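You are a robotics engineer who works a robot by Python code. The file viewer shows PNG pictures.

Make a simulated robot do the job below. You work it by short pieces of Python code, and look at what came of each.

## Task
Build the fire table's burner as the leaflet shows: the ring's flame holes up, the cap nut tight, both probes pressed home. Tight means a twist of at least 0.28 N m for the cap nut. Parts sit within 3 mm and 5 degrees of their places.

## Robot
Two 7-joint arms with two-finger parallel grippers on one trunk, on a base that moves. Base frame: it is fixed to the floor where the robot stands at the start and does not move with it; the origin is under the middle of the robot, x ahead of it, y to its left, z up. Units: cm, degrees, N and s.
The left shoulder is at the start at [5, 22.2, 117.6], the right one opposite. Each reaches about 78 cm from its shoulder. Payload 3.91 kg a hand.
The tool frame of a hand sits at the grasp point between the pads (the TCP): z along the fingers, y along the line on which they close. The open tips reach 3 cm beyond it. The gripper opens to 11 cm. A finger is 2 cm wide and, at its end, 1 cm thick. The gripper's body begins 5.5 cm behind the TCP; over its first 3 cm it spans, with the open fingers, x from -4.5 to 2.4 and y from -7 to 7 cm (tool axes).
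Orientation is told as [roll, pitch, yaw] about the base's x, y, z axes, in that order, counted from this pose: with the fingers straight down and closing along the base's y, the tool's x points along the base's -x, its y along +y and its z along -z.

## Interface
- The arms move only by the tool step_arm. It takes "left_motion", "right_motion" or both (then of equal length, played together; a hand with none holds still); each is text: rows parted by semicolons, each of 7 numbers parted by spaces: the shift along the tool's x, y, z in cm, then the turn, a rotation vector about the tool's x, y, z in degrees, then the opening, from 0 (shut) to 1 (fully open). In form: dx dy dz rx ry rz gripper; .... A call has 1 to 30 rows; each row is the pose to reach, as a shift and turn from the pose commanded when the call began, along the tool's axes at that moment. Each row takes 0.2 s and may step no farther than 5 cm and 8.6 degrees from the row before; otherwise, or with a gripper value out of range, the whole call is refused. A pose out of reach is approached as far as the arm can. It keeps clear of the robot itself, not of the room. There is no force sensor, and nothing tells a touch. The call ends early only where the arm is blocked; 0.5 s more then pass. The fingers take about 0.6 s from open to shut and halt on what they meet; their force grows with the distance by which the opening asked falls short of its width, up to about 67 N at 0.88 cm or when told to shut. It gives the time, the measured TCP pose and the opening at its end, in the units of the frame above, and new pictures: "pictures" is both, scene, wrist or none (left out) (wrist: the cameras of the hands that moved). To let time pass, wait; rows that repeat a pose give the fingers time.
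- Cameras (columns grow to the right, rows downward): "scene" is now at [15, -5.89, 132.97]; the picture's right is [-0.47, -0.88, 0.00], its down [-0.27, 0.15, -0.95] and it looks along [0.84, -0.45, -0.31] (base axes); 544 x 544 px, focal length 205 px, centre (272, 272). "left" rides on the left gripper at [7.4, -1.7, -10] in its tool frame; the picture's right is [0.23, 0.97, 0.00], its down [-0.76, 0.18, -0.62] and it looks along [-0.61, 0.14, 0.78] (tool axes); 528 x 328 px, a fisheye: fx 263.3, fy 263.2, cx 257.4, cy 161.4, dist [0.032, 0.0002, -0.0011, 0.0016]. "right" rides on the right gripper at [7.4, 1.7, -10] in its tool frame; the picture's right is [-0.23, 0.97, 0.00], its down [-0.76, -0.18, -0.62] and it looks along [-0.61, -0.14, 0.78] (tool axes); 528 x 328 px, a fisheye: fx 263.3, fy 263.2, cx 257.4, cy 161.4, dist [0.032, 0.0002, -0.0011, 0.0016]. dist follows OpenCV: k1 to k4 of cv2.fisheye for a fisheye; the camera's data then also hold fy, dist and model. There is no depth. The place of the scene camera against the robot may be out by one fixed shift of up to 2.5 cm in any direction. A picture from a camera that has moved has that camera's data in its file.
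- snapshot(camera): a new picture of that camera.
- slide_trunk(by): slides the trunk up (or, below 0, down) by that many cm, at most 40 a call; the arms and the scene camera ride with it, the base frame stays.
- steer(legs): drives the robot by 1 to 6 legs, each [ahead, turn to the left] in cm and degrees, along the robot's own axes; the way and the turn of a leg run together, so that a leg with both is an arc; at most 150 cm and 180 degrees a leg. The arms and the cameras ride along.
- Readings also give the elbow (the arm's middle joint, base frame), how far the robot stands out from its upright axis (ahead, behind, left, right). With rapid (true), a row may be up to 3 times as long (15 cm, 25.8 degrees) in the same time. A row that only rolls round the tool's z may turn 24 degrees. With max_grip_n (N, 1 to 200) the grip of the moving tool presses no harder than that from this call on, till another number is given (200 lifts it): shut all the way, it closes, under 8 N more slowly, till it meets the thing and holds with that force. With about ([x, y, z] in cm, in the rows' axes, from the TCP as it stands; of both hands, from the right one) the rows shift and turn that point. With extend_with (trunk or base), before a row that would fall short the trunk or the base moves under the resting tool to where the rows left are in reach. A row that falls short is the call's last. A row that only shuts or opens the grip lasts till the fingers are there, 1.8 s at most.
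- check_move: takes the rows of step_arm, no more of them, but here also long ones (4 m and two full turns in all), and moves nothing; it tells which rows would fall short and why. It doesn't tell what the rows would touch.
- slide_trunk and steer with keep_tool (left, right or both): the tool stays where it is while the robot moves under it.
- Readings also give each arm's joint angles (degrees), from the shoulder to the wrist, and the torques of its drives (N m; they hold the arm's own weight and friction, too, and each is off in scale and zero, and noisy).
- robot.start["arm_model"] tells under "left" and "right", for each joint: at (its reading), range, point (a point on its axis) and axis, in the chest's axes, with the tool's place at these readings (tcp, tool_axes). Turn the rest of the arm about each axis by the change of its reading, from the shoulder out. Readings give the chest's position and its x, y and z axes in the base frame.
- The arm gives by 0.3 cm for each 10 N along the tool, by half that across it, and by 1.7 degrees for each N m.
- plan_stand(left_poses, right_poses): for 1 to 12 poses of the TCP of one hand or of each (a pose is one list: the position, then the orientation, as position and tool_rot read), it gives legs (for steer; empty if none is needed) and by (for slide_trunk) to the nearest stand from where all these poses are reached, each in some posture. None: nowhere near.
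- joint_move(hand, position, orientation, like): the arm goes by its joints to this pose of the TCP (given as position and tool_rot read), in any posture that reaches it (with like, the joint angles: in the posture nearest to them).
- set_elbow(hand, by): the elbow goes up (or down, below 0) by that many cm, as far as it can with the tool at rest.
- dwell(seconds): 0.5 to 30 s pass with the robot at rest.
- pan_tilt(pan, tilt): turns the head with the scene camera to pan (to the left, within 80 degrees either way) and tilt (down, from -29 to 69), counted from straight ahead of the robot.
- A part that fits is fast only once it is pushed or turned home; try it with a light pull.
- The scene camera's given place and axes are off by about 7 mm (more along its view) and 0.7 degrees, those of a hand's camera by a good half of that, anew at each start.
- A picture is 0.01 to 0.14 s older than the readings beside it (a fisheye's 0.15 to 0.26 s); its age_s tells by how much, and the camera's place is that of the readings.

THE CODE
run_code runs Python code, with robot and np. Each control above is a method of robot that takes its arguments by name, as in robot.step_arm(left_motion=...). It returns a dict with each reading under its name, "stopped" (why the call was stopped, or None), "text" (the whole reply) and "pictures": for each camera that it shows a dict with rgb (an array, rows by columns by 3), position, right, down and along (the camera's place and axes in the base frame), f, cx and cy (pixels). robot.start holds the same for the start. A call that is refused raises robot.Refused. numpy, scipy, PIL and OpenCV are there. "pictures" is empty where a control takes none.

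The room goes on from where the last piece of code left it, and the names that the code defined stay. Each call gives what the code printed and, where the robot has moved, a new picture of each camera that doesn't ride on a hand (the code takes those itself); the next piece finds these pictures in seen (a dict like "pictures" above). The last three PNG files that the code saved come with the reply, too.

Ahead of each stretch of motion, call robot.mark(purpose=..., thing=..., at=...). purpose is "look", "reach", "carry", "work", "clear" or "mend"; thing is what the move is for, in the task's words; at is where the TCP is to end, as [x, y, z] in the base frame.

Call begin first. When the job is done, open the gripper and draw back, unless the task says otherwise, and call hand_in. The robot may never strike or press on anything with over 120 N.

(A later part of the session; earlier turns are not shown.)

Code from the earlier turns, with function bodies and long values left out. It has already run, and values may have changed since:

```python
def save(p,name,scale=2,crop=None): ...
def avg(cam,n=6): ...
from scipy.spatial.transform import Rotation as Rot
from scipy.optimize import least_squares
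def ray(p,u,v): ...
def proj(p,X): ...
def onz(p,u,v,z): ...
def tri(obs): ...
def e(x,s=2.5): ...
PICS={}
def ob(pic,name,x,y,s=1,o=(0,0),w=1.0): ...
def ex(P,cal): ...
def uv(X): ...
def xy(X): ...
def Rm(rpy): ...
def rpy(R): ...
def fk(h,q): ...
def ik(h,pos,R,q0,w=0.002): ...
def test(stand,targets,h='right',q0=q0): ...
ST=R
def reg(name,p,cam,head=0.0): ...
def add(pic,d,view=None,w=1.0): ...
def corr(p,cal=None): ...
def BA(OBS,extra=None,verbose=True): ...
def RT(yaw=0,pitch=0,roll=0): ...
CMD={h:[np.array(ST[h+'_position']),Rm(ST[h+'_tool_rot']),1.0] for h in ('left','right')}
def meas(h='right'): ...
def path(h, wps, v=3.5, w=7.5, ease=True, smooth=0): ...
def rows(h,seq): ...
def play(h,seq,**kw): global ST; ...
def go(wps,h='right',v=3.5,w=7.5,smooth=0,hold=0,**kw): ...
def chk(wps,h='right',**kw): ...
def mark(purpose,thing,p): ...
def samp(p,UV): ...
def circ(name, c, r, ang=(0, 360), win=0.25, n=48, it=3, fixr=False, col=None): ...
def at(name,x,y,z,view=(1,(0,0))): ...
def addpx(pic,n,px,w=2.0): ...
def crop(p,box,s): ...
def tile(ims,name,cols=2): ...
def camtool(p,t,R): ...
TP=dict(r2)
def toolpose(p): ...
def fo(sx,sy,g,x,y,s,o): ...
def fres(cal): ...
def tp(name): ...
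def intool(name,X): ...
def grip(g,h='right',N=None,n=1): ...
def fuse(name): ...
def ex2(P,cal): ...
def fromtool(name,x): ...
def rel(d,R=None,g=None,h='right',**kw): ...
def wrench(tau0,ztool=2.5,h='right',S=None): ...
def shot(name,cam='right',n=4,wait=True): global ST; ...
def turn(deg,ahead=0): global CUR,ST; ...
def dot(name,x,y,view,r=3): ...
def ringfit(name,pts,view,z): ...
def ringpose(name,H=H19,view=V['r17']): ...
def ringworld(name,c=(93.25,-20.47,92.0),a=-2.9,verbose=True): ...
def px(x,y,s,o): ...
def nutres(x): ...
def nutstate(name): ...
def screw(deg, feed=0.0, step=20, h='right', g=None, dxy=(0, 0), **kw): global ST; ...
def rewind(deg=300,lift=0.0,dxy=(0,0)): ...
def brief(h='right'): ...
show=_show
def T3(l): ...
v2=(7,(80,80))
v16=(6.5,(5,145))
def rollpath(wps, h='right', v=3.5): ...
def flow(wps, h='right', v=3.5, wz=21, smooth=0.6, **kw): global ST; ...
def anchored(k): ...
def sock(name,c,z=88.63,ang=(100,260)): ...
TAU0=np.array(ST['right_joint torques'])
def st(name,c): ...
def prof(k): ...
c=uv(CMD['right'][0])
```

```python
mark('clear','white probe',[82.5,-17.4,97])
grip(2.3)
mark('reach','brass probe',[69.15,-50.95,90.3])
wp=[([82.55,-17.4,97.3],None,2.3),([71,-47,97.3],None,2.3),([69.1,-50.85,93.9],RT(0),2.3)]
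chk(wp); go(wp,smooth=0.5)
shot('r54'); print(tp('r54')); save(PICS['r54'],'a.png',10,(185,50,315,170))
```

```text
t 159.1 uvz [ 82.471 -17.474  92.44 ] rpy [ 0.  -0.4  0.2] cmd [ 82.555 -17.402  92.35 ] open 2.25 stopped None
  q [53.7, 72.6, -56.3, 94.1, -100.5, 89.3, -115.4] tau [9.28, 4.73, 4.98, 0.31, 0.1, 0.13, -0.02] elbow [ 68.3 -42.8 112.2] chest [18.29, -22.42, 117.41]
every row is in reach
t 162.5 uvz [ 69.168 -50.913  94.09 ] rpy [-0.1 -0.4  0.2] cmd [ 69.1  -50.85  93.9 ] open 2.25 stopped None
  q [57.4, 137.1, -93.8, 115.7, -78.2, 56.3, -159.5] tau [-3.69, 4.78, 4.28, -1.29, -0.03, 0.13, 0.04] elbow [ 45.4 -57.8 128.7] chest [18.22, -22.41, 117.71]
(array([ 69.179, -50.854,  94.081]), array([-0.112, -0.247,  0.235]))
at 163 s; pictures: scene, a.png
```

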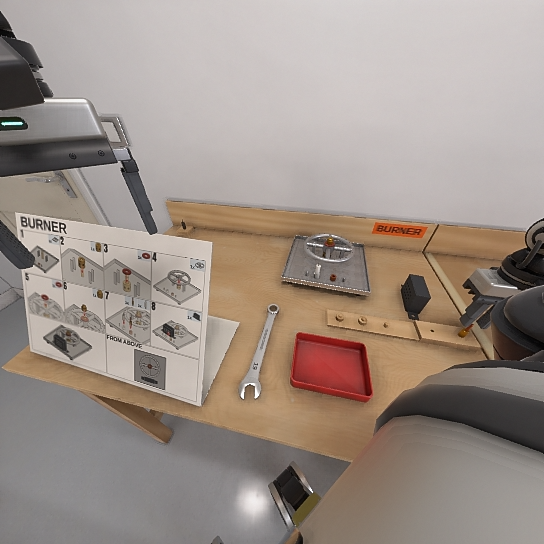

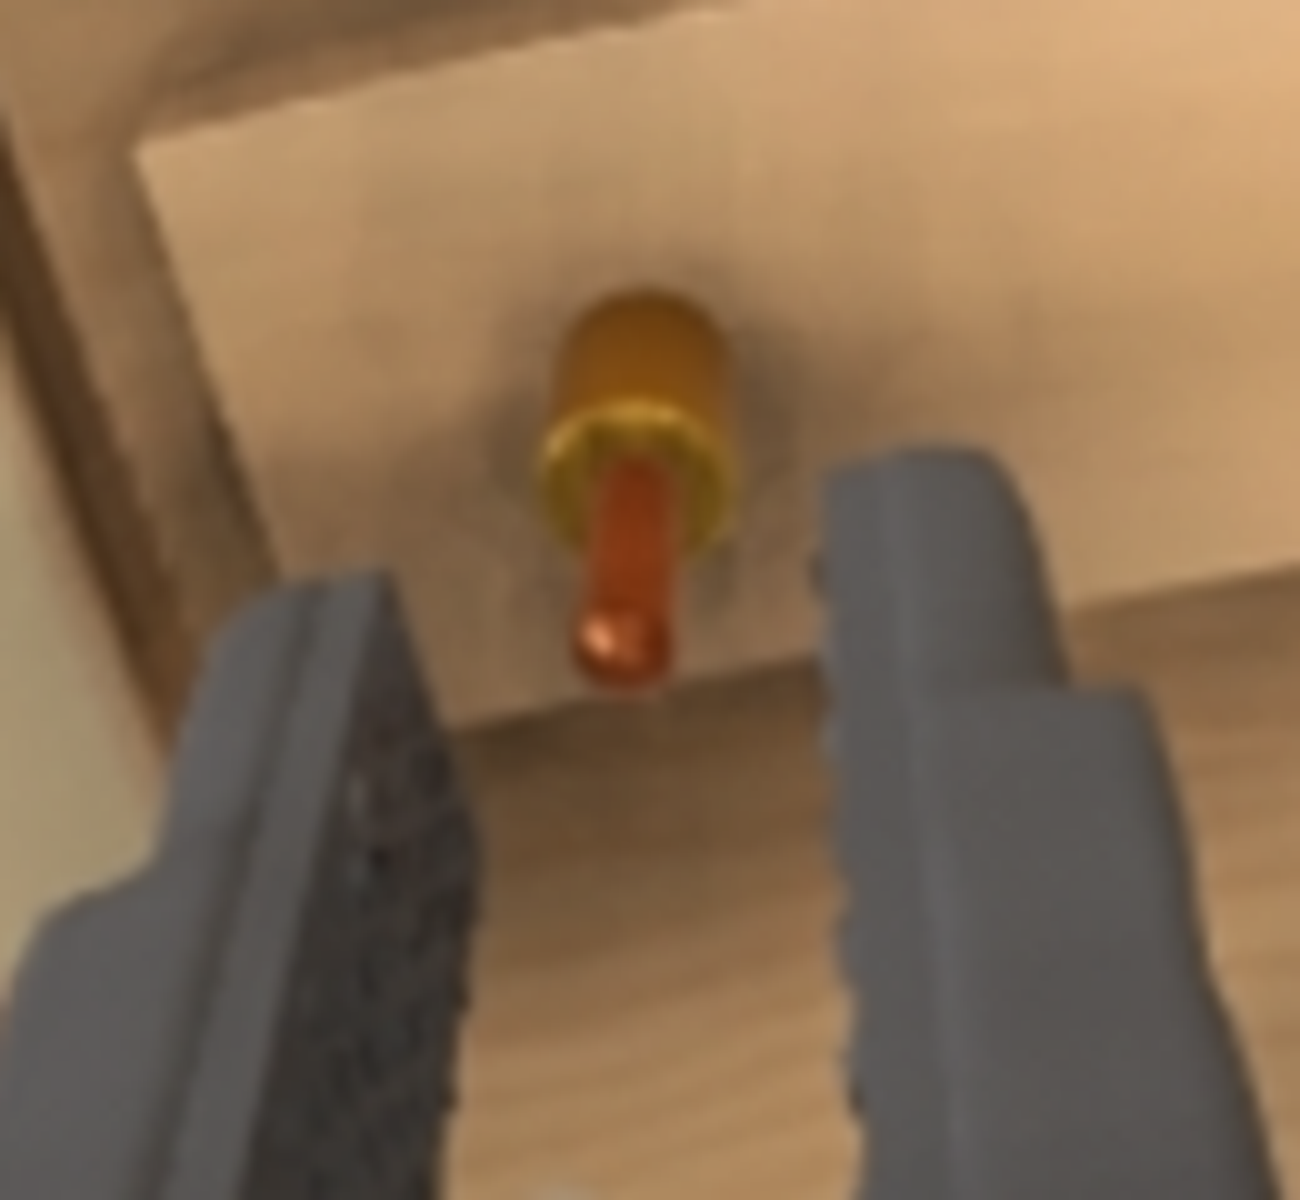

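```python
vw=(10,(185,50))
o=circ('r54',at('r54',637,483,88.55,vw),0.62,win=0.12,ang=(50,310)); print(o,intool('r54',o[0]))
ob_=circ('r54',[69.16,-50.95,86.72],0.6,win=0.15,ang=(110,250)); print(ob_)
t_,r_=tp('r54'); d=(o[0][:2]+ob_[0][:2])/2-t_[:2]; print(d)
rel([0.7*d[0],0.7*d[1],90.1-t_[2]],v=1.6)
grip(0,N=30)
shot('r55'); print(tp('r55')); show(); save(PICS['r55'],'a.png',12,(195,75,305,165))
```

```text
(array([ 69.274, -51.027,  88.55 ]), np.float64(0.567), 0.05, array([247.909,  99.191])) [-0.071 -0.162  5.531]
(array([ 69.166, -50.976,  86.72 ]), np.float64(0.625), 0.007, array([249.043,  86.669]))
[ 0.041 -0.147]
t 164.0 uvz [ 69.145 -50.999  90.   ] rpy [-0.1 -0.3  0.2] cmd [ 69.129 -50.953  89.919] open 2.25 stopped None
  q [58.5, 132.8, -100.6, 113.9, -82.2, 50.6, -157.5] tau [-2.61, 5.13, 3.89, -1.09, -0.03, 0.01, 0.04] elbow [ 47.3 -57.7 126.9] chest [18.23, -22.44, 117.4]
t 165.1 uvz [ 69.143 -50.989  90.   ] rpy [-0.1 -0.3  0.2] cmd [ 69.129 -50.953  89.919] open 1.16 stopped None
  q [58.5, 132.8, -100.6, 113.9, -82.2, 50.6, -157.5] tau [-2.81, 4.79, 3.69, -1.43, 0.03, 0.02, 0.0] elbow [ 47.3 -57.7 126.9] chest [18.23, -22.44, 117.4]
(array([ 69.14 , -50.976,  89.989]), array([-0.095, -0.286,  0.228]))
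t 165.6 uvz [ 69.143 -50.989  89.99 ] rpy [-0.1 -0.3  0.2] cmd [ 69.129 -50.953  89.919] open 1.16 stopped None
  q [58.5, 132.8, -100.6, 113.9, -82.2, 50.6, -157.5] tau [-2.99, 5.21, 3.85, -1.23, 0.03, 0.04, 0.0] elbow [ 47.3 -57.7 126.9] chest [18.23, -22.44, 117.4]
at 166 s; pictures: scene, a.png
```

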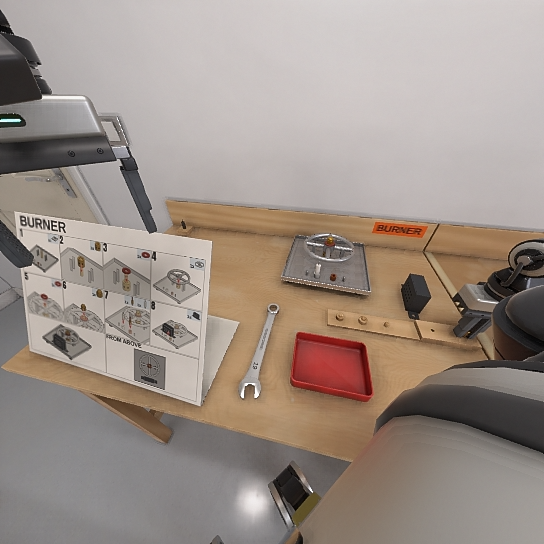

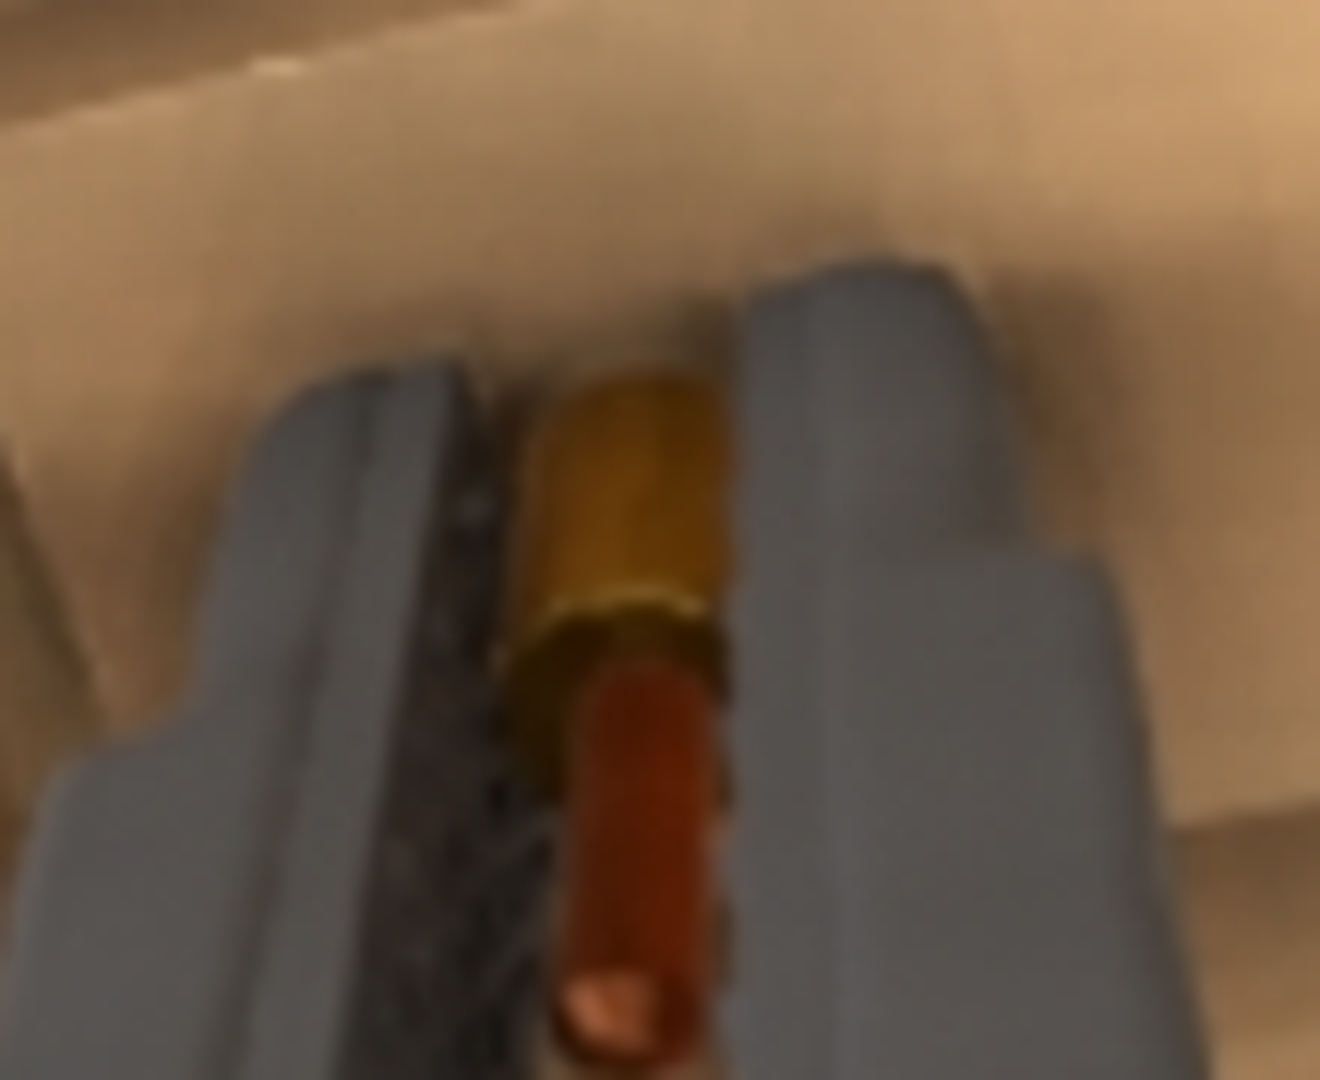

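```python
mark('carry','brass probe',[82.2,-22.22,91.9])
wp=[([69.13,-50.95,94.8],None,None),([72,-38,96.5],None,None),([82.35,-22.2,96.3],RT(0),None),([82.35,-22.2,93.7],RT(0),None)]
chk(wp); go(wp,smooth=0.5,v=3.0)
shot('r56'); print(tp('r56')); TAU0=np.array(ST['right_joint torques']); save(PICS['r56'],'a.png',10,(185,50,315,170))
for nm,z,ang in [('bottom',3.27,(125,250)),('top',1.45,(130,250))]:
    for k in ['r55','r56']:
        o=circ(k,fromtool(k,[0,0,z]),0.61,win=0.15,ang=ang,fixr=True); print(nm,k,intool(k,o[0]),o[2])
PT=np.array([0.0,-0.01,4.3]); d=sock('r56',[82.2,-22.22])
print(circ('r56',[82.2,-22.22,88.63],0.4,win=0.15,ang=(110,250),fixr=True))
```

```text
every row is in reach
t 169.1 uvz [ 82.357 -22.169  93.89 ] rpy [-0.1 -0.3  0.2] cmd [ 82.35 -22.2   93.7 ] open 1.16 stopped None
  q [48.4, 81.7, -52.6, 98.1, -96.2, 86.9, -119.1] tau [7.43, 6.5, 5.05, 0.4, 0.0, -0.02, 0.02] elbow [ 66.8 -46.3 114.6] chest [18.35, -22.39, 117.58]
(array([ 82.331, -22.15 ,  93.847]), array([-0.102, -0.228,  0.184]))
bottom r55 [-0.039 -0.06   3.27 ] 0.018
bottom r56 [-0.067 -0.02   3.27 ] 0.035
top r55 [-0.222 -0.095  1.451] 0.039
top r56 [-0.225 -0.079  1.451] 0.024
socket (array([ 82.159, -22.176,  88.63 ]), 0.865, 0.061, array([248.951,  97.152])) pin [ 82.348 -22.167  89.547] d [-0.189 -0.009 -0.917]
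(array([ 82.282, -22.28 ,  88.63 ]), 0.4, 0.054, array([247.828,  99.195]))
at 170 s; pictures: scene, a.png
```

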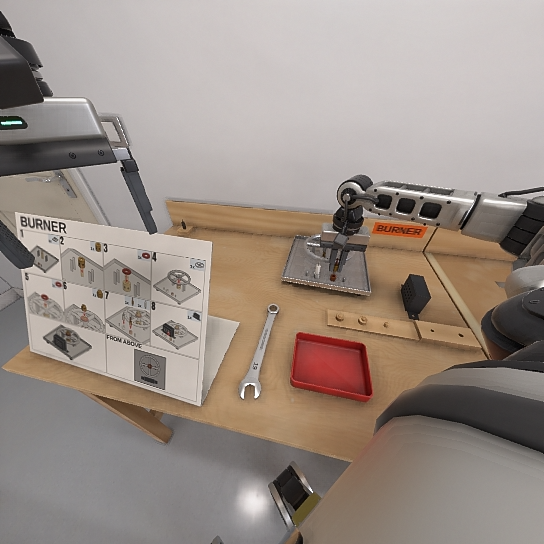

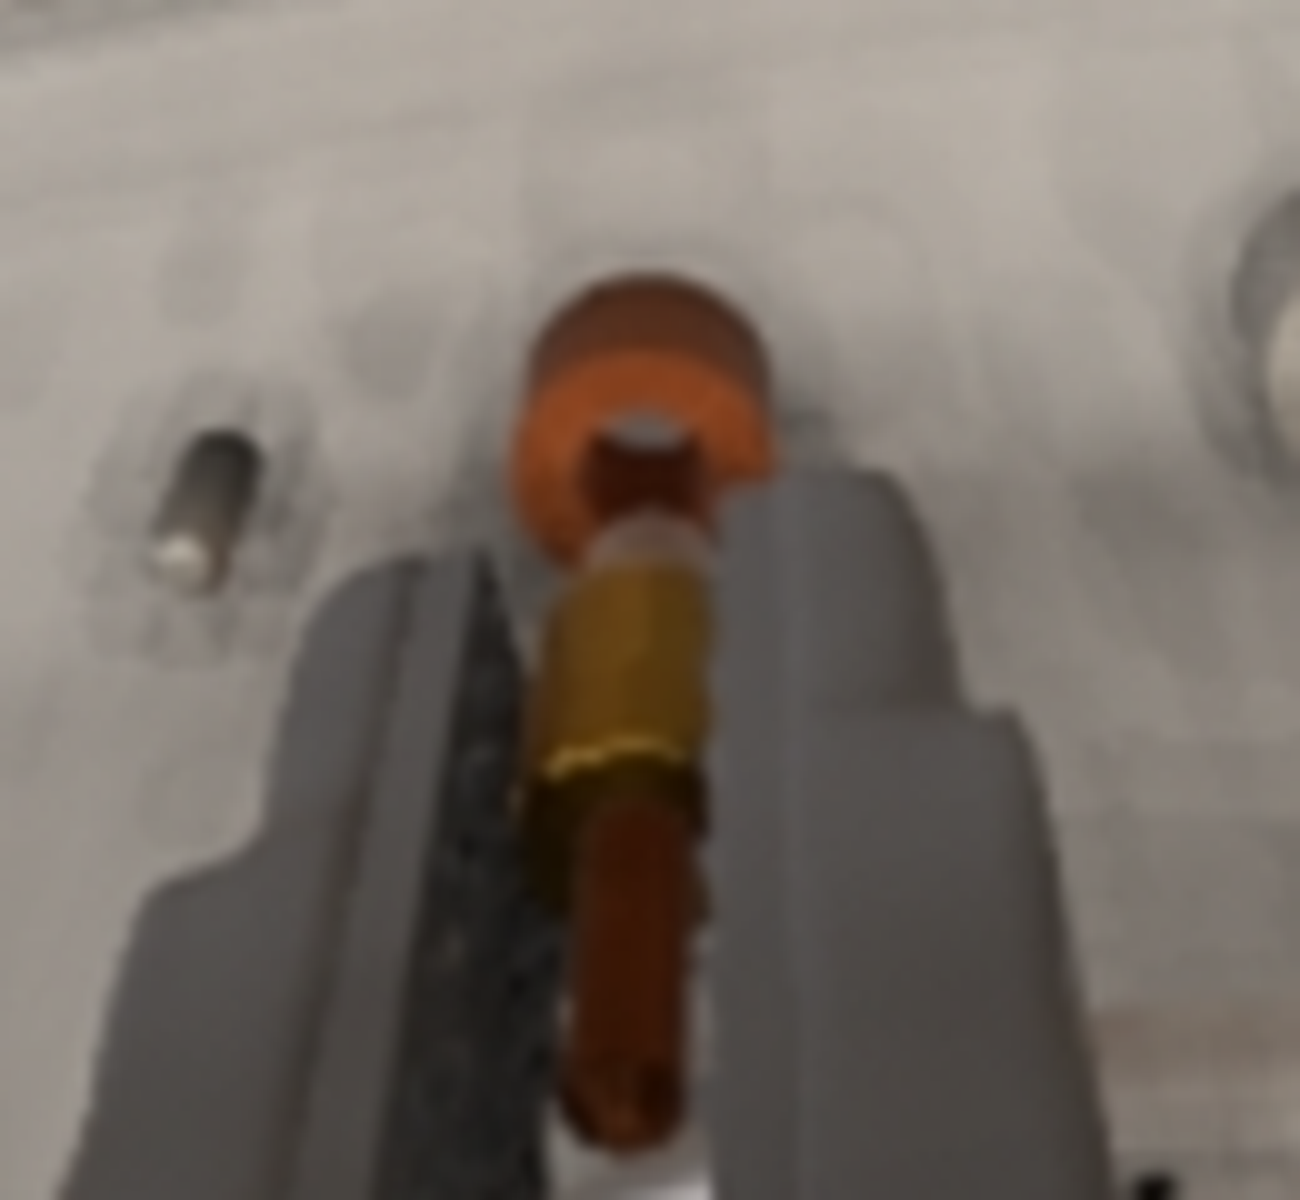

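```python
def tool_at(name,u,v,z):
    o,d=ray(corr(TP),u,v); return o+d*(z-o[2])/d[2]
print('tip',tool_at('r56',*px(622,1093,*vw),-0.7), tool_at('r55',*px(627,1013,12,(195,75)),-0.7))
print(T3([('r54',px(623,640,*vw)),('r55',px(627,1013,12,(195,75))),('r2',px(86,348,*v2)),('r16',px(827-682,843-455,*v16)),('r45',px(32,752,7,(150,30)))]))
print('top centre r54',at('r54',637,483,88.55,vw),'tip r54',at('r54',623,640,90.7,vw))
sb=circ('r56',[82.2,-22.2,87.38],0.865,win=0.2,ang=(110,250),fixr=True); print('socket foot',sb)
print('socket top',circ('r56',[82.25,-22.2,88.6],0.865,win=0.12,ang=(130,230),fixr=True,col=[-1,0,0]))
print('white foot r48',circ('r48',[82.45,-17.45,87.38],0.865,win=0.2,ang=(110,230),fixr=True))
for z in (4.3,4.4):
    o=circ('r56',fromtool('r56',[-0.03,0,z]),0.34,win=0.12,ang=(120,240),fixr=True); print('pin',z,intool('r56',o[0]),o)
```

```text
tip [-0.121 -0.04  -0.7  ] [-0.128 -0.04  -0.7  ]
(array([ 69.152, -50.987,  90.75 ]), [[0.0, 0.1], [-0.1, -1.1], [0.1, 0.6], [-0.0, 0.3], [0.4, -0.7]])
top centre r54 [ 69.186 -50.982  88.55 ] tip r54 [ 69.176 -50.996  90.7  ]
socket foot (array([ 82.136, -22.165,  87.38 ]), 0.865, 0.012, array([249.562,  89.04 ]))
socket top (array([ 82.178, -22.172,  88.6  ]), 0.865, 0.025, array([249.11 ,  97.202]))
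white foot r48 (array([ 82.418, -17.448,  87.38 ]), 0.865, 0.031, array([251.435,  90.638]))
pin 4.3 [0.039 0.005 4.3  ] (array([ 82.309, -22.153,  89.547]), 0.34, 0.012, array([249.514, 105.629]))
pin 4.4 [-0.006 -0.01   4.4  ] (array([ 82.354, -22.167,  89.447]), 0.34, 0.012, array([249.508, 105.589]))
at 170 s; pictures: none, as the robot has not moved
```

```python
PT=np.array([-0.02,-0.005,4.35])
def sockb(name):
    a=circ(name,[82.15,-22.17,87.38],0.865,win=0.22,ang=(115,245),fixr=True); pw=fromtool(name,PT); d=a[0]+[0.04,0,0]-pw; print('foot',a,'pin',pw,'d',d); return d
rel([-0.17,0,-0.55],v=0.4)
shot('r57'); print(tp('r57')); TAU0=np.array(ST['right_joint torques']); d=sockb('r57')
if np.hypot(*d[:2])<0.15:
    c=uv(CMD['right'][0])
    go([(c+[0.7*d[0],0.7*d[1],-0.2],None,None),(c+[0.7*d[0],0.7*d[1],-0.85],None,None)],v=0.3)
    st('r58',0); sockb('r58'); save(PICS['r58'],'a.png',10,(185,50,315,170))
```

```text
t 170.4 uvz [ 82.11  -22.311  93.21 ] rpy [-0.1 -0.3  0.2] cmd [ 82.18 -22.2   93.15] open 1.16 stopped None
  q [47.5, 82.0, -53.1, 98.6, -96.4, 85.6, -118.8] tau [7.2, 6.32, 5.02, -0.16, -0.06, -0.02, 0.04] elbow [ 66.4 -46.5 114.4] chest [18.35, -22.39, 117.57]
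(array([ 82.151, -22.328,  93.17 ]), array([-0.095, -0.229,  0.214]))
foot (array([ 82.195, -22.258,  87.38 ]), 0.865, 0.01, array([251.432,  96.082])) pin [ 82.188 -22.34   88.82 ] d [ 0.047  0.082 -1.44 ]
t 172.0 uvz [ 82.135 -22.336  92.37 ] rpy [-0.1 -0.3  0.2] cmd [ 82.213 -22.142  92.3  ] open 1.16 stopped None
  q [46.8, 81.5, -53.5, 98.2, -97.0, 84.4, -118.7] tau [7.26, 6.24, 5.08, 0.05, 0.02, 0.0, 0.0] elbow [ 66.5 -46.3 114.6] chest [18.35, -22.39, 117.57]
[ 82.133 -22.285  92.347] cmd [ 82.213 -22.142  92.3  ] (array([ 0.1, -0.1, -0.3]), np.float64(0.0)) [7.8, 6.79, 5.21, 0.36, 0.07, 0.04, 0.01] 1.16
foot (array([ 82.176, -22.301,  87.38 ]), 0.865, 0.01, array([249.796, 101.761])) pin [ 82.174 -22.296  87.997] d [ 0.043 -0.005 -0.617]
at 173 s; pictures: scene, a.png
```

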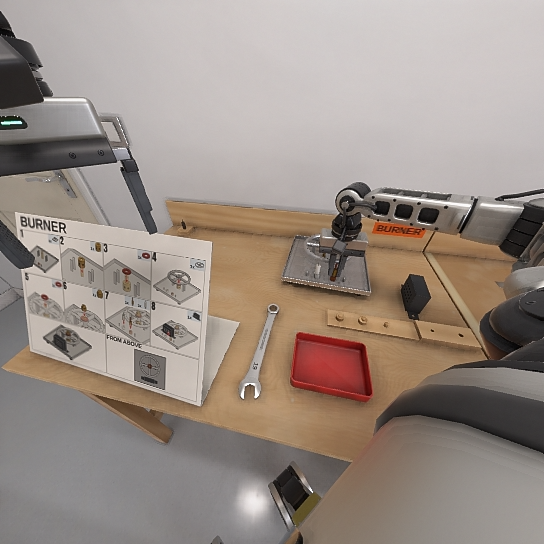

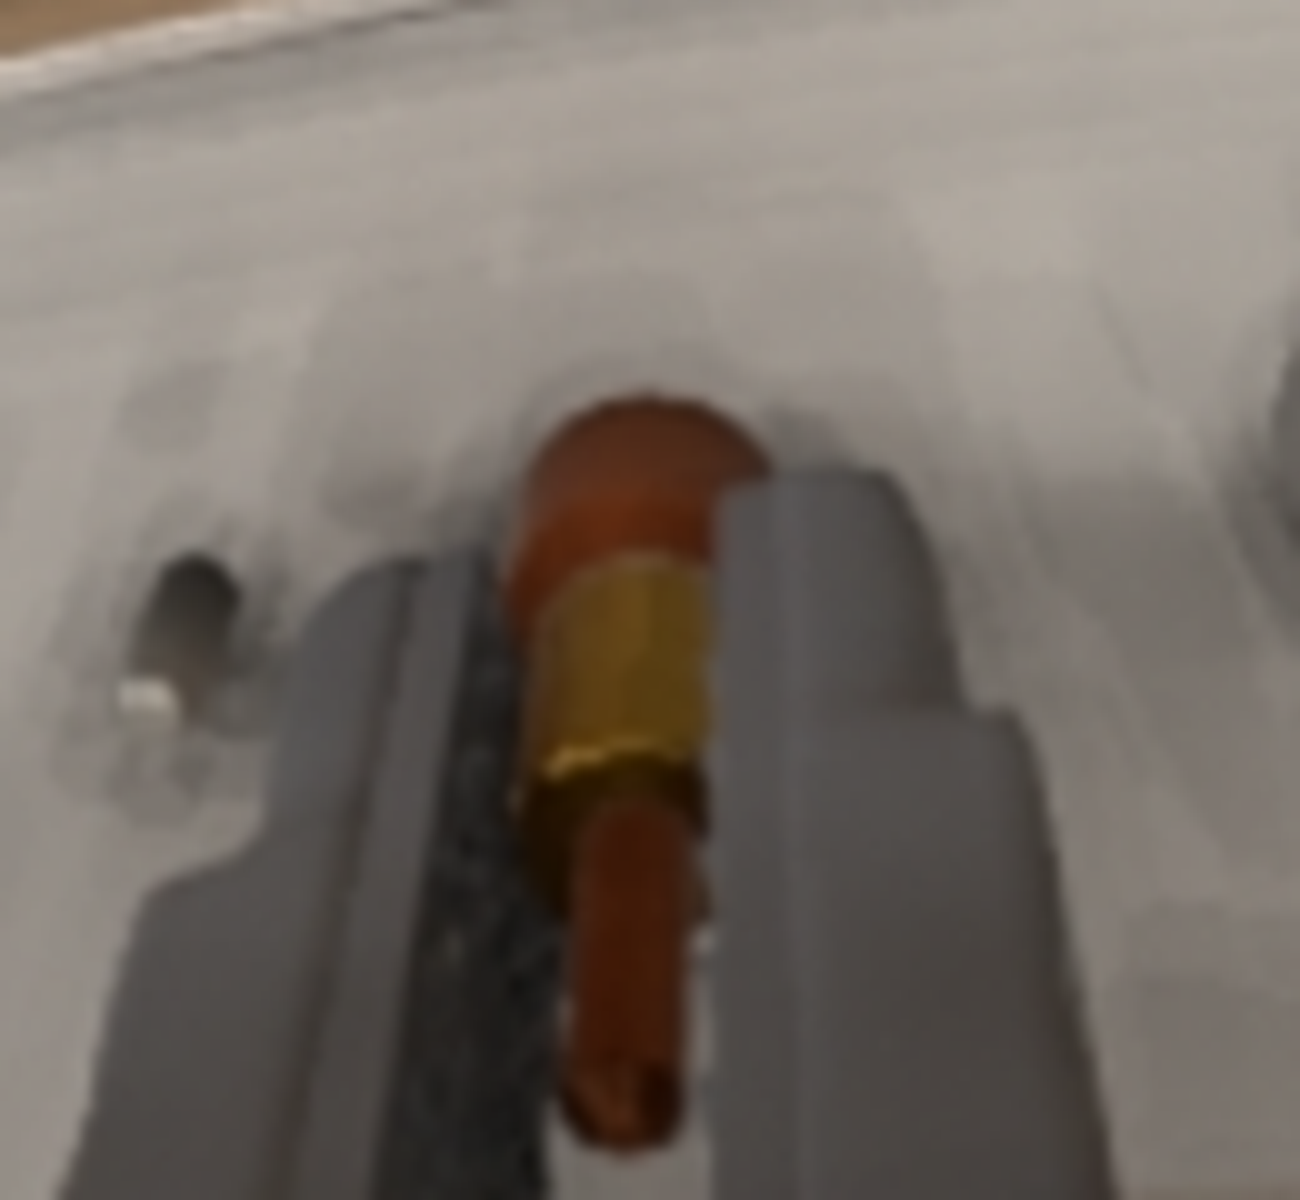

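```python
mark('work','brass probe',[82.2,-22.22,91.87])
rel([0,-0.01,-1.55],v=0.3); st('r59',0)
zs=tp('r59')[0][2]
c=uv(CMD['right'][0]); rel([0,0,(zs+0.2)-c[2]],v=0.5); st('r60',0)
for k in ['r58','r59','r60']:
    p=PICS[k]; vv=np.arange(86,112,0.5); g=np.gradient(samp(p,np.c_[250-(vv-86)*0.05,vv])[:,1]); print(k,np.round(g,0).astype(int).tolist())
tile([crop(PICS[k],(225,80,285,170),9) for k in ['r59','r60']],'a.png')
```

```text
t 174.1 uvz [ 82.2   -22.252  91.76 ] rpy [-0.1 -0.5  0.1] cmd [ 82.213 -22.152  90.75 ] open 1.17 stopped None
  q [46.0, 81.0, -53.9, 97.4, -97.6, 83.3, -118.9] tau [2.42, 2.64, 1.6, -0.73, -0.32, -0.96, 0.02] elbow [ 66.8 -46.4 114.3] chest [18.14, -22.5, 117.67]
[ 82.195 -22.266  91.704] cmd [ 82.213 -22.152  90.75 ] (array([-3.2, -3.3, 16.3]), np.float64(0.0)) [2.68, 3.09, 1.71, -0.46, -0.2, -0.99, 0.01] 1.16
t 175.6 uvz [ 82.21 -22.25  91.75] rpy [-0.2 -0.3  0.1] cmd [ 82.213 -22.152  91.904] open 1.16 stopped None
  q [46.0, 81.3, -53.8, 98.0, -97.5, 83.5, -118.6] tau [10.46, 7.41, 6.84, 1.21, 0.37, 0.0, 0.01] elbow [ 66.9 -46.3 114.3] chest [18.44, -22.4, 117.64]
[ 82.191 -22.26   91.725] cmd [ 82.213 -22.152  91.904] (array([ 0.1, -1.6, -6.9]), np.float64(-0.02)) [10.74, 6.68, 7.43, 0.79, 0.24, -0.26, -0.01] 1.16
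r58 [-1, -1, -4, -8, -13, -18, -21, -19, -11, -2, 1, 1, 1, 1, 0, 0, 1, 1, 0, 0, 1, 1, 0, -1, -1, -1, -1, -2, -2, -1, -1, 0, 0, 0, 1, 3, 7, 10, 9, 5, 0, -2, -2, 0, 1, 1, 1, 0, 0, 0, 0, 0]
r59 [-1, -1, -1, -1, 0, 0, -1, -1, 0, -2, -11, -19, -21, -18, -12, -6, -2, 1, 1, 1, 1, 1, 0, -1, 0, 0, 1, 1, 1, 1, 0, 0, 1, 1, 1, 0, -1, 0, 2, 4, 5, 4, 1, -1, -1, 0, 1, 1, 1, 1, 1, 1]
r60 [-1, 0, 0, -1, -1, 0, 0, -1, -1, -4, -12, -19, -21, -18, -13, -6, -1, 2, 1, 0, 0, 0, 0, 0, 0, 0, 1, 1, 1, 1, 0, 0, 1, 2, 1, 0, 0, 1, 2, 4, 4, 3, 2, 0, 0, 0, 1, 1, 1, 1, 1, 1]
at 176 s; pictures: scene, a.png
```

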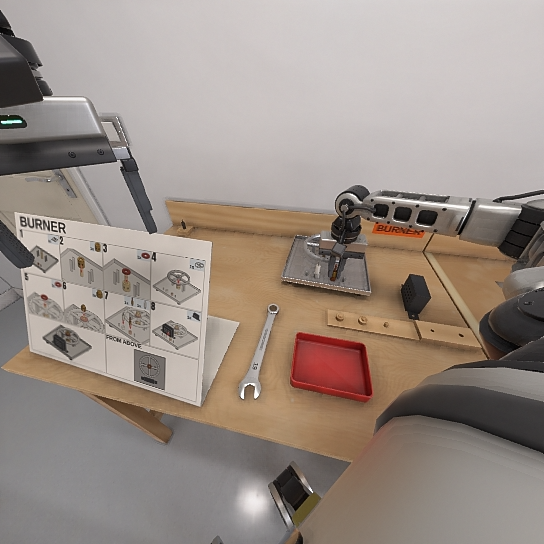

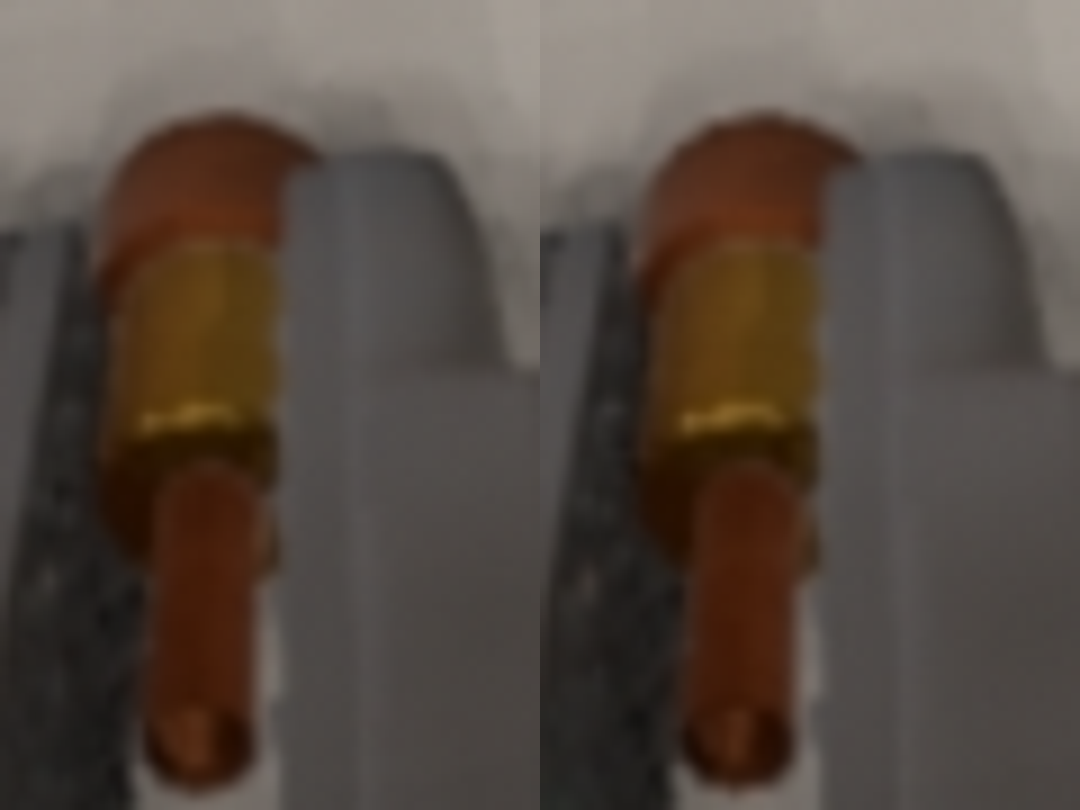

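```python
mark('clear','brass probe',[82.2,-22.2,97])
grip(2.4)
tile([crop(PICS['r16'],(40,128,155,218),6),crop(PICS['r47'],(0,60,80,190),5.3),crop(PICS['r1'],(85,0,170,85),8),crop(PICS['r5'],(0,0,70,70),9.5)],'a.png')
```

```text
t 177.0 uvz [ 82.115 -21.983  92.07 ] rpy [-0.2 -0.2  0.3] cmd [ 82.213 -22.152  91.904] open 2.38 stopped None
  q [46.4, 81.1, -53.5, 97.8, -97.1, 84.1, -118.8] tau [7.52, 7.06, 5.14, 0.36, 0.13, 0.11, -0.03] elbow [ 66.6 -46.4 114.1] chest [18.27, -22.4, 117.61]
at 177 s; pictures: scene, a.png
```

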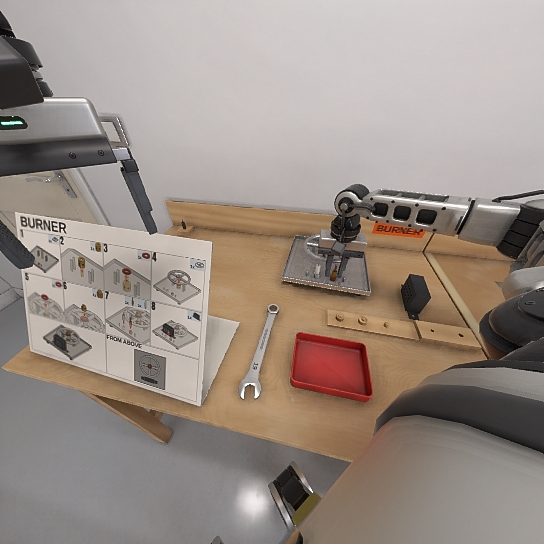

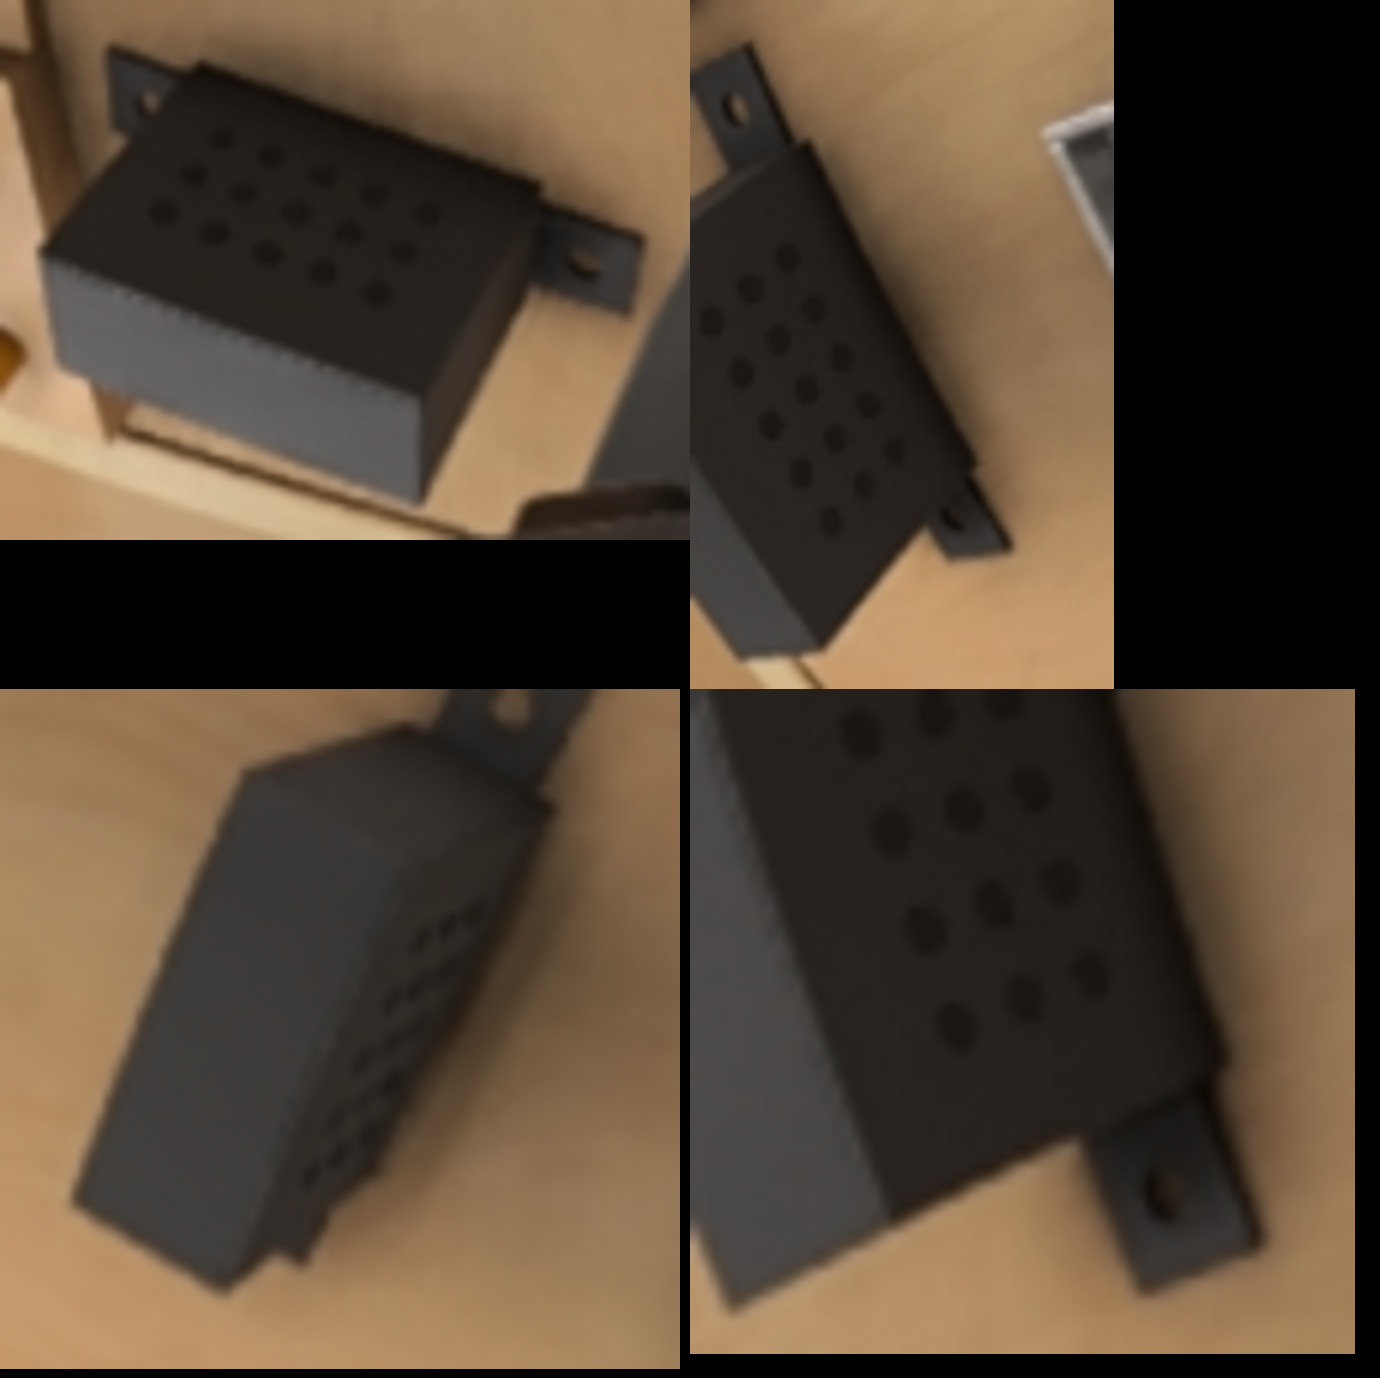

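```python
a16=(6,(40,128)); a47=(5.3,(0,60)); a1=(8,(85,0)); a5=(9.5,(0,0))
# keys: (sx along the hood, +1 = far end; sy, +1 = perforated side; kind)
HO=[('r16',(-1,1,'top'),px(39,249,*a16)),('r16',(-1,-1,'top'),px(57,368,*a16)),('r16',(1,1,'top'),px(420,396,*a16)),('r16',(1,-1,'top'),px(421,508,*a16)),
('r16',(-1,1,'bot'),px(200,60,*a16)),('r16',(1,1,'bot'),px(543,184,*a16)),('r16',(1,0,'hole'),px(583,262,*a16)),('r16',(1,1,'tabb'),px(646,234,*a16)),('r16',(1,-1,'tabt'),px(632,319,*a16)),('r16',(-1,1,'tabb'),px(108,44,*a16)),
('r47',(1,1,'top'),px(824-690,649,*a47)),('r47',(1,-1,'top'),px(738-690,660,*a47)),('r47',(-1,1,'bot'),px(808-690,140,*a47)),('r47',(1,1,'bot'),px(978-690,467,*a47)),('r47',(1,1,'tabb'),px(1015-690,549,*a47)),('r47',(1,-1,'tabt'),px(949-690,561,*a47)),('r47',(-1,0,'hole'),px(734-690,108,*a47)),
('r1',(-1,-1,'top'),px(244,772-689,*a1)),('r1',(-1,1,'top'),px(402,856-689,*a1)),('r1',(1,-1,'top'),px(71,1204-689,*a1)),('r1',(1,1,'top'),px(225,1297-689,*a1)),('r1',(-1,1,'bot'),px(557,803-689,*a1)),('r1',(-1,0,'hole'),px(513,706-689,*a1)),
('r5',(1,1,'top'),px(892-690,1228-689,*a5)),('r5',(1,-1,'top'),px(731-690,1314-689,*a5)),('r5',(1,1,'bot'),px(1230-690,1062-689,*a5)),('r5',(1,1,'tabb'),px(1268-690,1243-689,*a5)),('r5',(1,-1,'tabt'),px(1143-690,1298-689,*a5)),('r5',(1,0,'hole'),px(1165-690,1193-689,*a5))]
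def hoodpt(k,m):
    sx,sy,kind=k; L,W,Hh,hx,tx,tw,tt=m
    return np.array({'top':[sx*L,sy*W,Hh],'bot':[sx*L,sy*W,0],'hole':[sx*hx,0,tt],'tabb':[sx*tx,sy*tw,0],'tabt':[sx*tx,sy*tw,tt]}[kind])
def hres(x):
    Rz=Rot.from_euler('z',x[3],degrees=True).as_matrix()
    return np.concatenate([proj(corr(PICS[p_]),xy(Rz@hoodpt(k,x[4:])+x[:3]))-o for p_,k,o in HO])
s=least_squares(hres,[80,-43.7,85.2,-6,4.1,1.7,6.1,5.3,6.3,1.1,0.25],loss='soft_l1'); print(s.x,s.fun.round(1)); HX=s.x; HM=s.x[4:]
```

```text
[ 79.866 -43.628  84.973  -6.18    4.173   1.648   6.305   5.398   6.603   1.201   0.171] [-0.3  0.7  0.5  0.2  0.6  0.7  0.3 -0.  -0.3  0.3  0.  -0.   0.5  0.2  0.3  0.3  0.  -0.1  0.1  0.1 -0.6  0.5 -0.1  0.1 -0.5 -0.3 -0.4 -0.6 -0.3 -0.1 -0.4
  0.2 -0.1  0.4  0.3 -0.6  1.9  1.1  0.1  0.   0.  -0.4  0.2  0.4 -0.2 -0.1  0.4 -0.4  0.2 -0.6  0.4 -0.   0.4  0.1  0.  -0.2  0.6 -0.4]
at 177 s; pictures: none, as the robot has not moved
```

```python
mark('reach','hood',[79.87,-43.63,91.7])
wp=[([82.2,-22.2,97.3],None,2.6),([80.2,-41,97.3],RT(-85),9.8),([79.9,-43.55,95.3],RT(-96.4),9.8)]
chk(wp,w=8.2); go(wp,smooth=0.5,w=8.2)
shot('r61'); print(tp('r61')); save(PICS['r61'],'a.png',4,(80,0,430,210))
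```

```text
every row is in reach
t 180.9 uvz [ 79.905 -43.504  95.51 ] rpy [  0.3   0.  -96.2] cmd [ 79.9  -43.55  95.3 ] open 9.77 stopped None
  q [48.5, 116.8, -73.8, 100.8, -75.8, 65.7, -53.7] tau [0.77, 7.22, 4.71, -1.62, -0.02, 0.06, 0.03] elbow [ 56.1 -54.7 125.7] chest [18.26, -22.48, 117.5]
(array([ 79.895, -43.509,  95.47 ]), array([  0.271,   0.039, -96.223]))
at 181 s; pictures: scene, a.png
```

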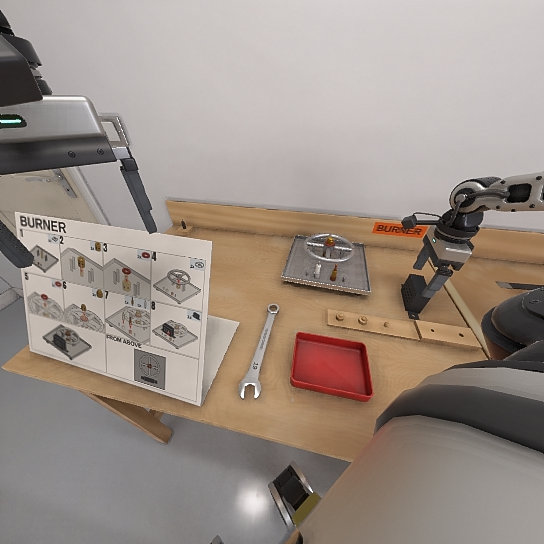

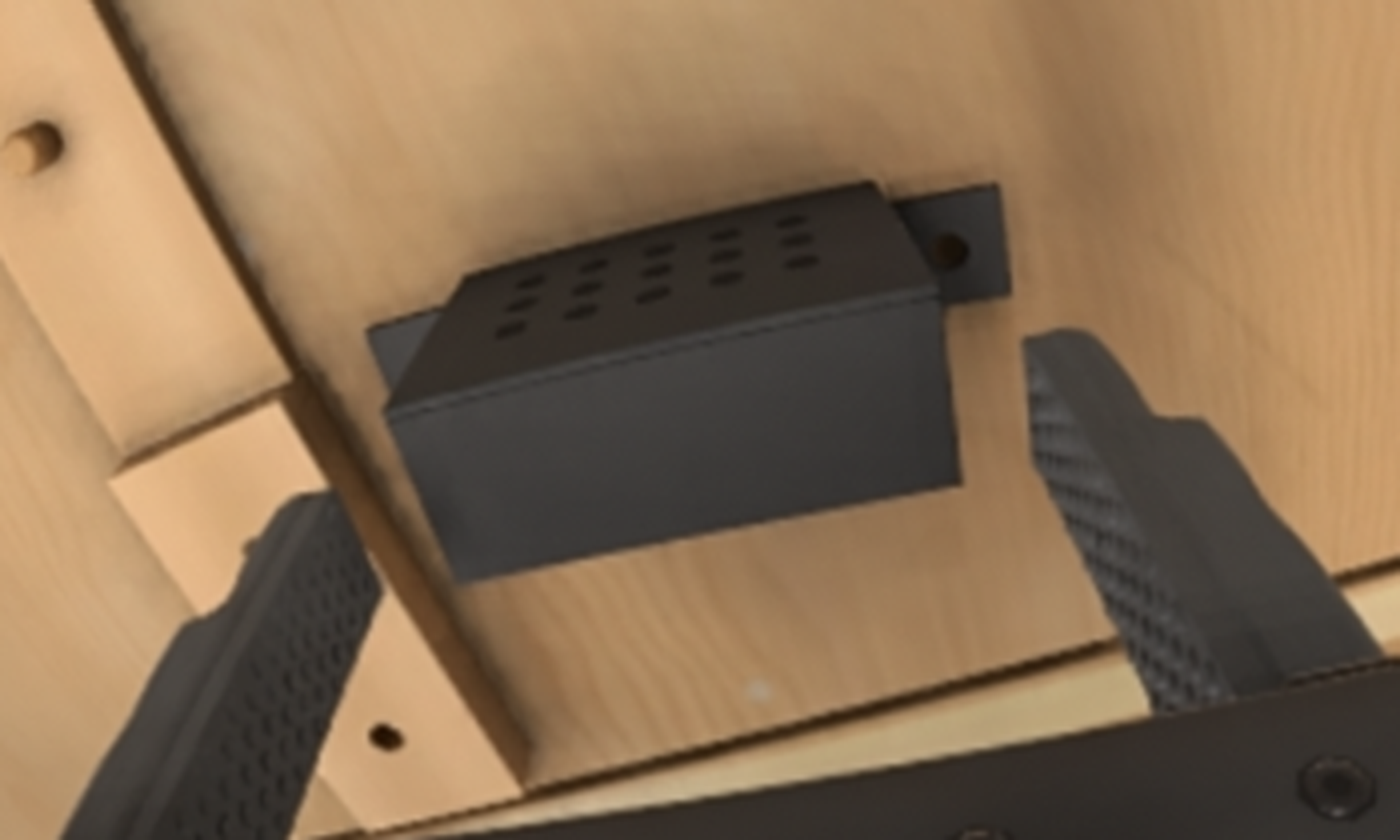

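```python
a61=(4,(80,0))
H61=[('r61',(-1,1,'top'),px(383,411,*a61)),('r61',(-1,-1,'top'),px(457,586,*a61)),('r61',(1,1,'top'),px(940,289,*a61)),('r61',(1,-1,'top'),px(963,484,*a61)),('r61',(-1,1,'bot'),px(466,274,*a61)),('r61',(1,1,'bot'),px(874,180,*a61)),('r61',(1,0,'hole'),px(950,252,*a61)),('r61',(1,1,'tabb'),px(999,181,*a61)),('r61',(1,-1,'tabt'),px(1012,294,*a61)),('r61',(-1,1,'tabb'),px(365,328,*a61))]
HOold=HO; HO=HOold+H61
s=least_squares(hres,HX,loss='soft_l1'); print(s.x,s.fun[-20:].round(1)); HX=s.x; HM=s.x[4:]
HO=H61
s=least_squares(lambda x:hres(np.r_[x,HM]),HX[:4]); print(s.x,s.fun.round(1))
t_,r_=tp('r61'); d=s.x[:2]-t_[:2]; print(d)
rel([0.8*d[0],0.8*d[1],91.8-t_[2]],v=1.8,g=9.3)
grip(0,N=20)
shot('r62'); print(tp('r62')); show(); save(PICS['r62'],'a.png',4,(80,0,430,210))
```

```text
[ 79.827 -43.686  84.915  -6.355   4.198   1.654   6.372   5.406   6.645   1.19    0.184] [ 0.4 -0.3  0.7 -0.9 -0.3 -1.2  0.2 -0.7 -0.   0.3  0.2 -0.  -0.4 -0.5 -0.   0.1  0.4  0.   0.5 -0.3]
[ 79.814 -43.68   84.989  -6.466] [-0.2  0.1  0.2 -0.4 -0.2 -0.7  0.2 -0.  -0.4  0.5  0.2  0.3 -0.4 -0.2  0.1  0.5  0.5  0.4  0.  -0.2]
[-0.081 -0.171]
t 182.7 uvz [ 79.961 -43.677  91.58 ] rpy [  0.2   0.  -96.2] cmd [ 79.835 -43.687  91.63 ] open 9.32 stopped None
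  q [47.0, 113.9, -78.5, 99.5, -77.1, 59.5, -53.5] tau [1.19, 7.52, 4.33, -1.82, 0.14, 0.07, -0.02] elbow [ 57.3 -54.5 124.8] chest [18.26, -22.48, 117.5]
t 183.6 uvz [ 79.907 -43.463  91.68 ] rpy [  0.2   0.  -96.2] cmd [ 79.835 -43.687  91.63 ] open 8.38 stopped None
  q [47.0, 113.8, -78.5, 99.6, -77.1, 59.5, -53.3] tau [1.33, 8.4, 4.38, -1.61, 0.07, 0.02, 0.0] elbow [ 57.3 -54.5 124.8] chest [18.26, -22.49, 117.5]
(array([ 79.897, -43.489,  91.679]), array([  0.222,   0.022, -96.177]))
t 184.1 uvz [ 79.907 -43.463  91.68 ] rpy [  0.2   0.  -96.2] cmd [ 79.835 -43.687  91.63 ] open 8.38 stopped None
  q [47.0, 113.8, -78.5, 99.6, -77.1, 59.5, -53.3] tau [1.61, 8.04, 4.39, -1.76, 0.01, 0.02, 0.01] elbow [ 57.3 -54.5 124.8] chest [18.26, -22.48, 117.5]
at 184 s; pictures: scene, a.png
```

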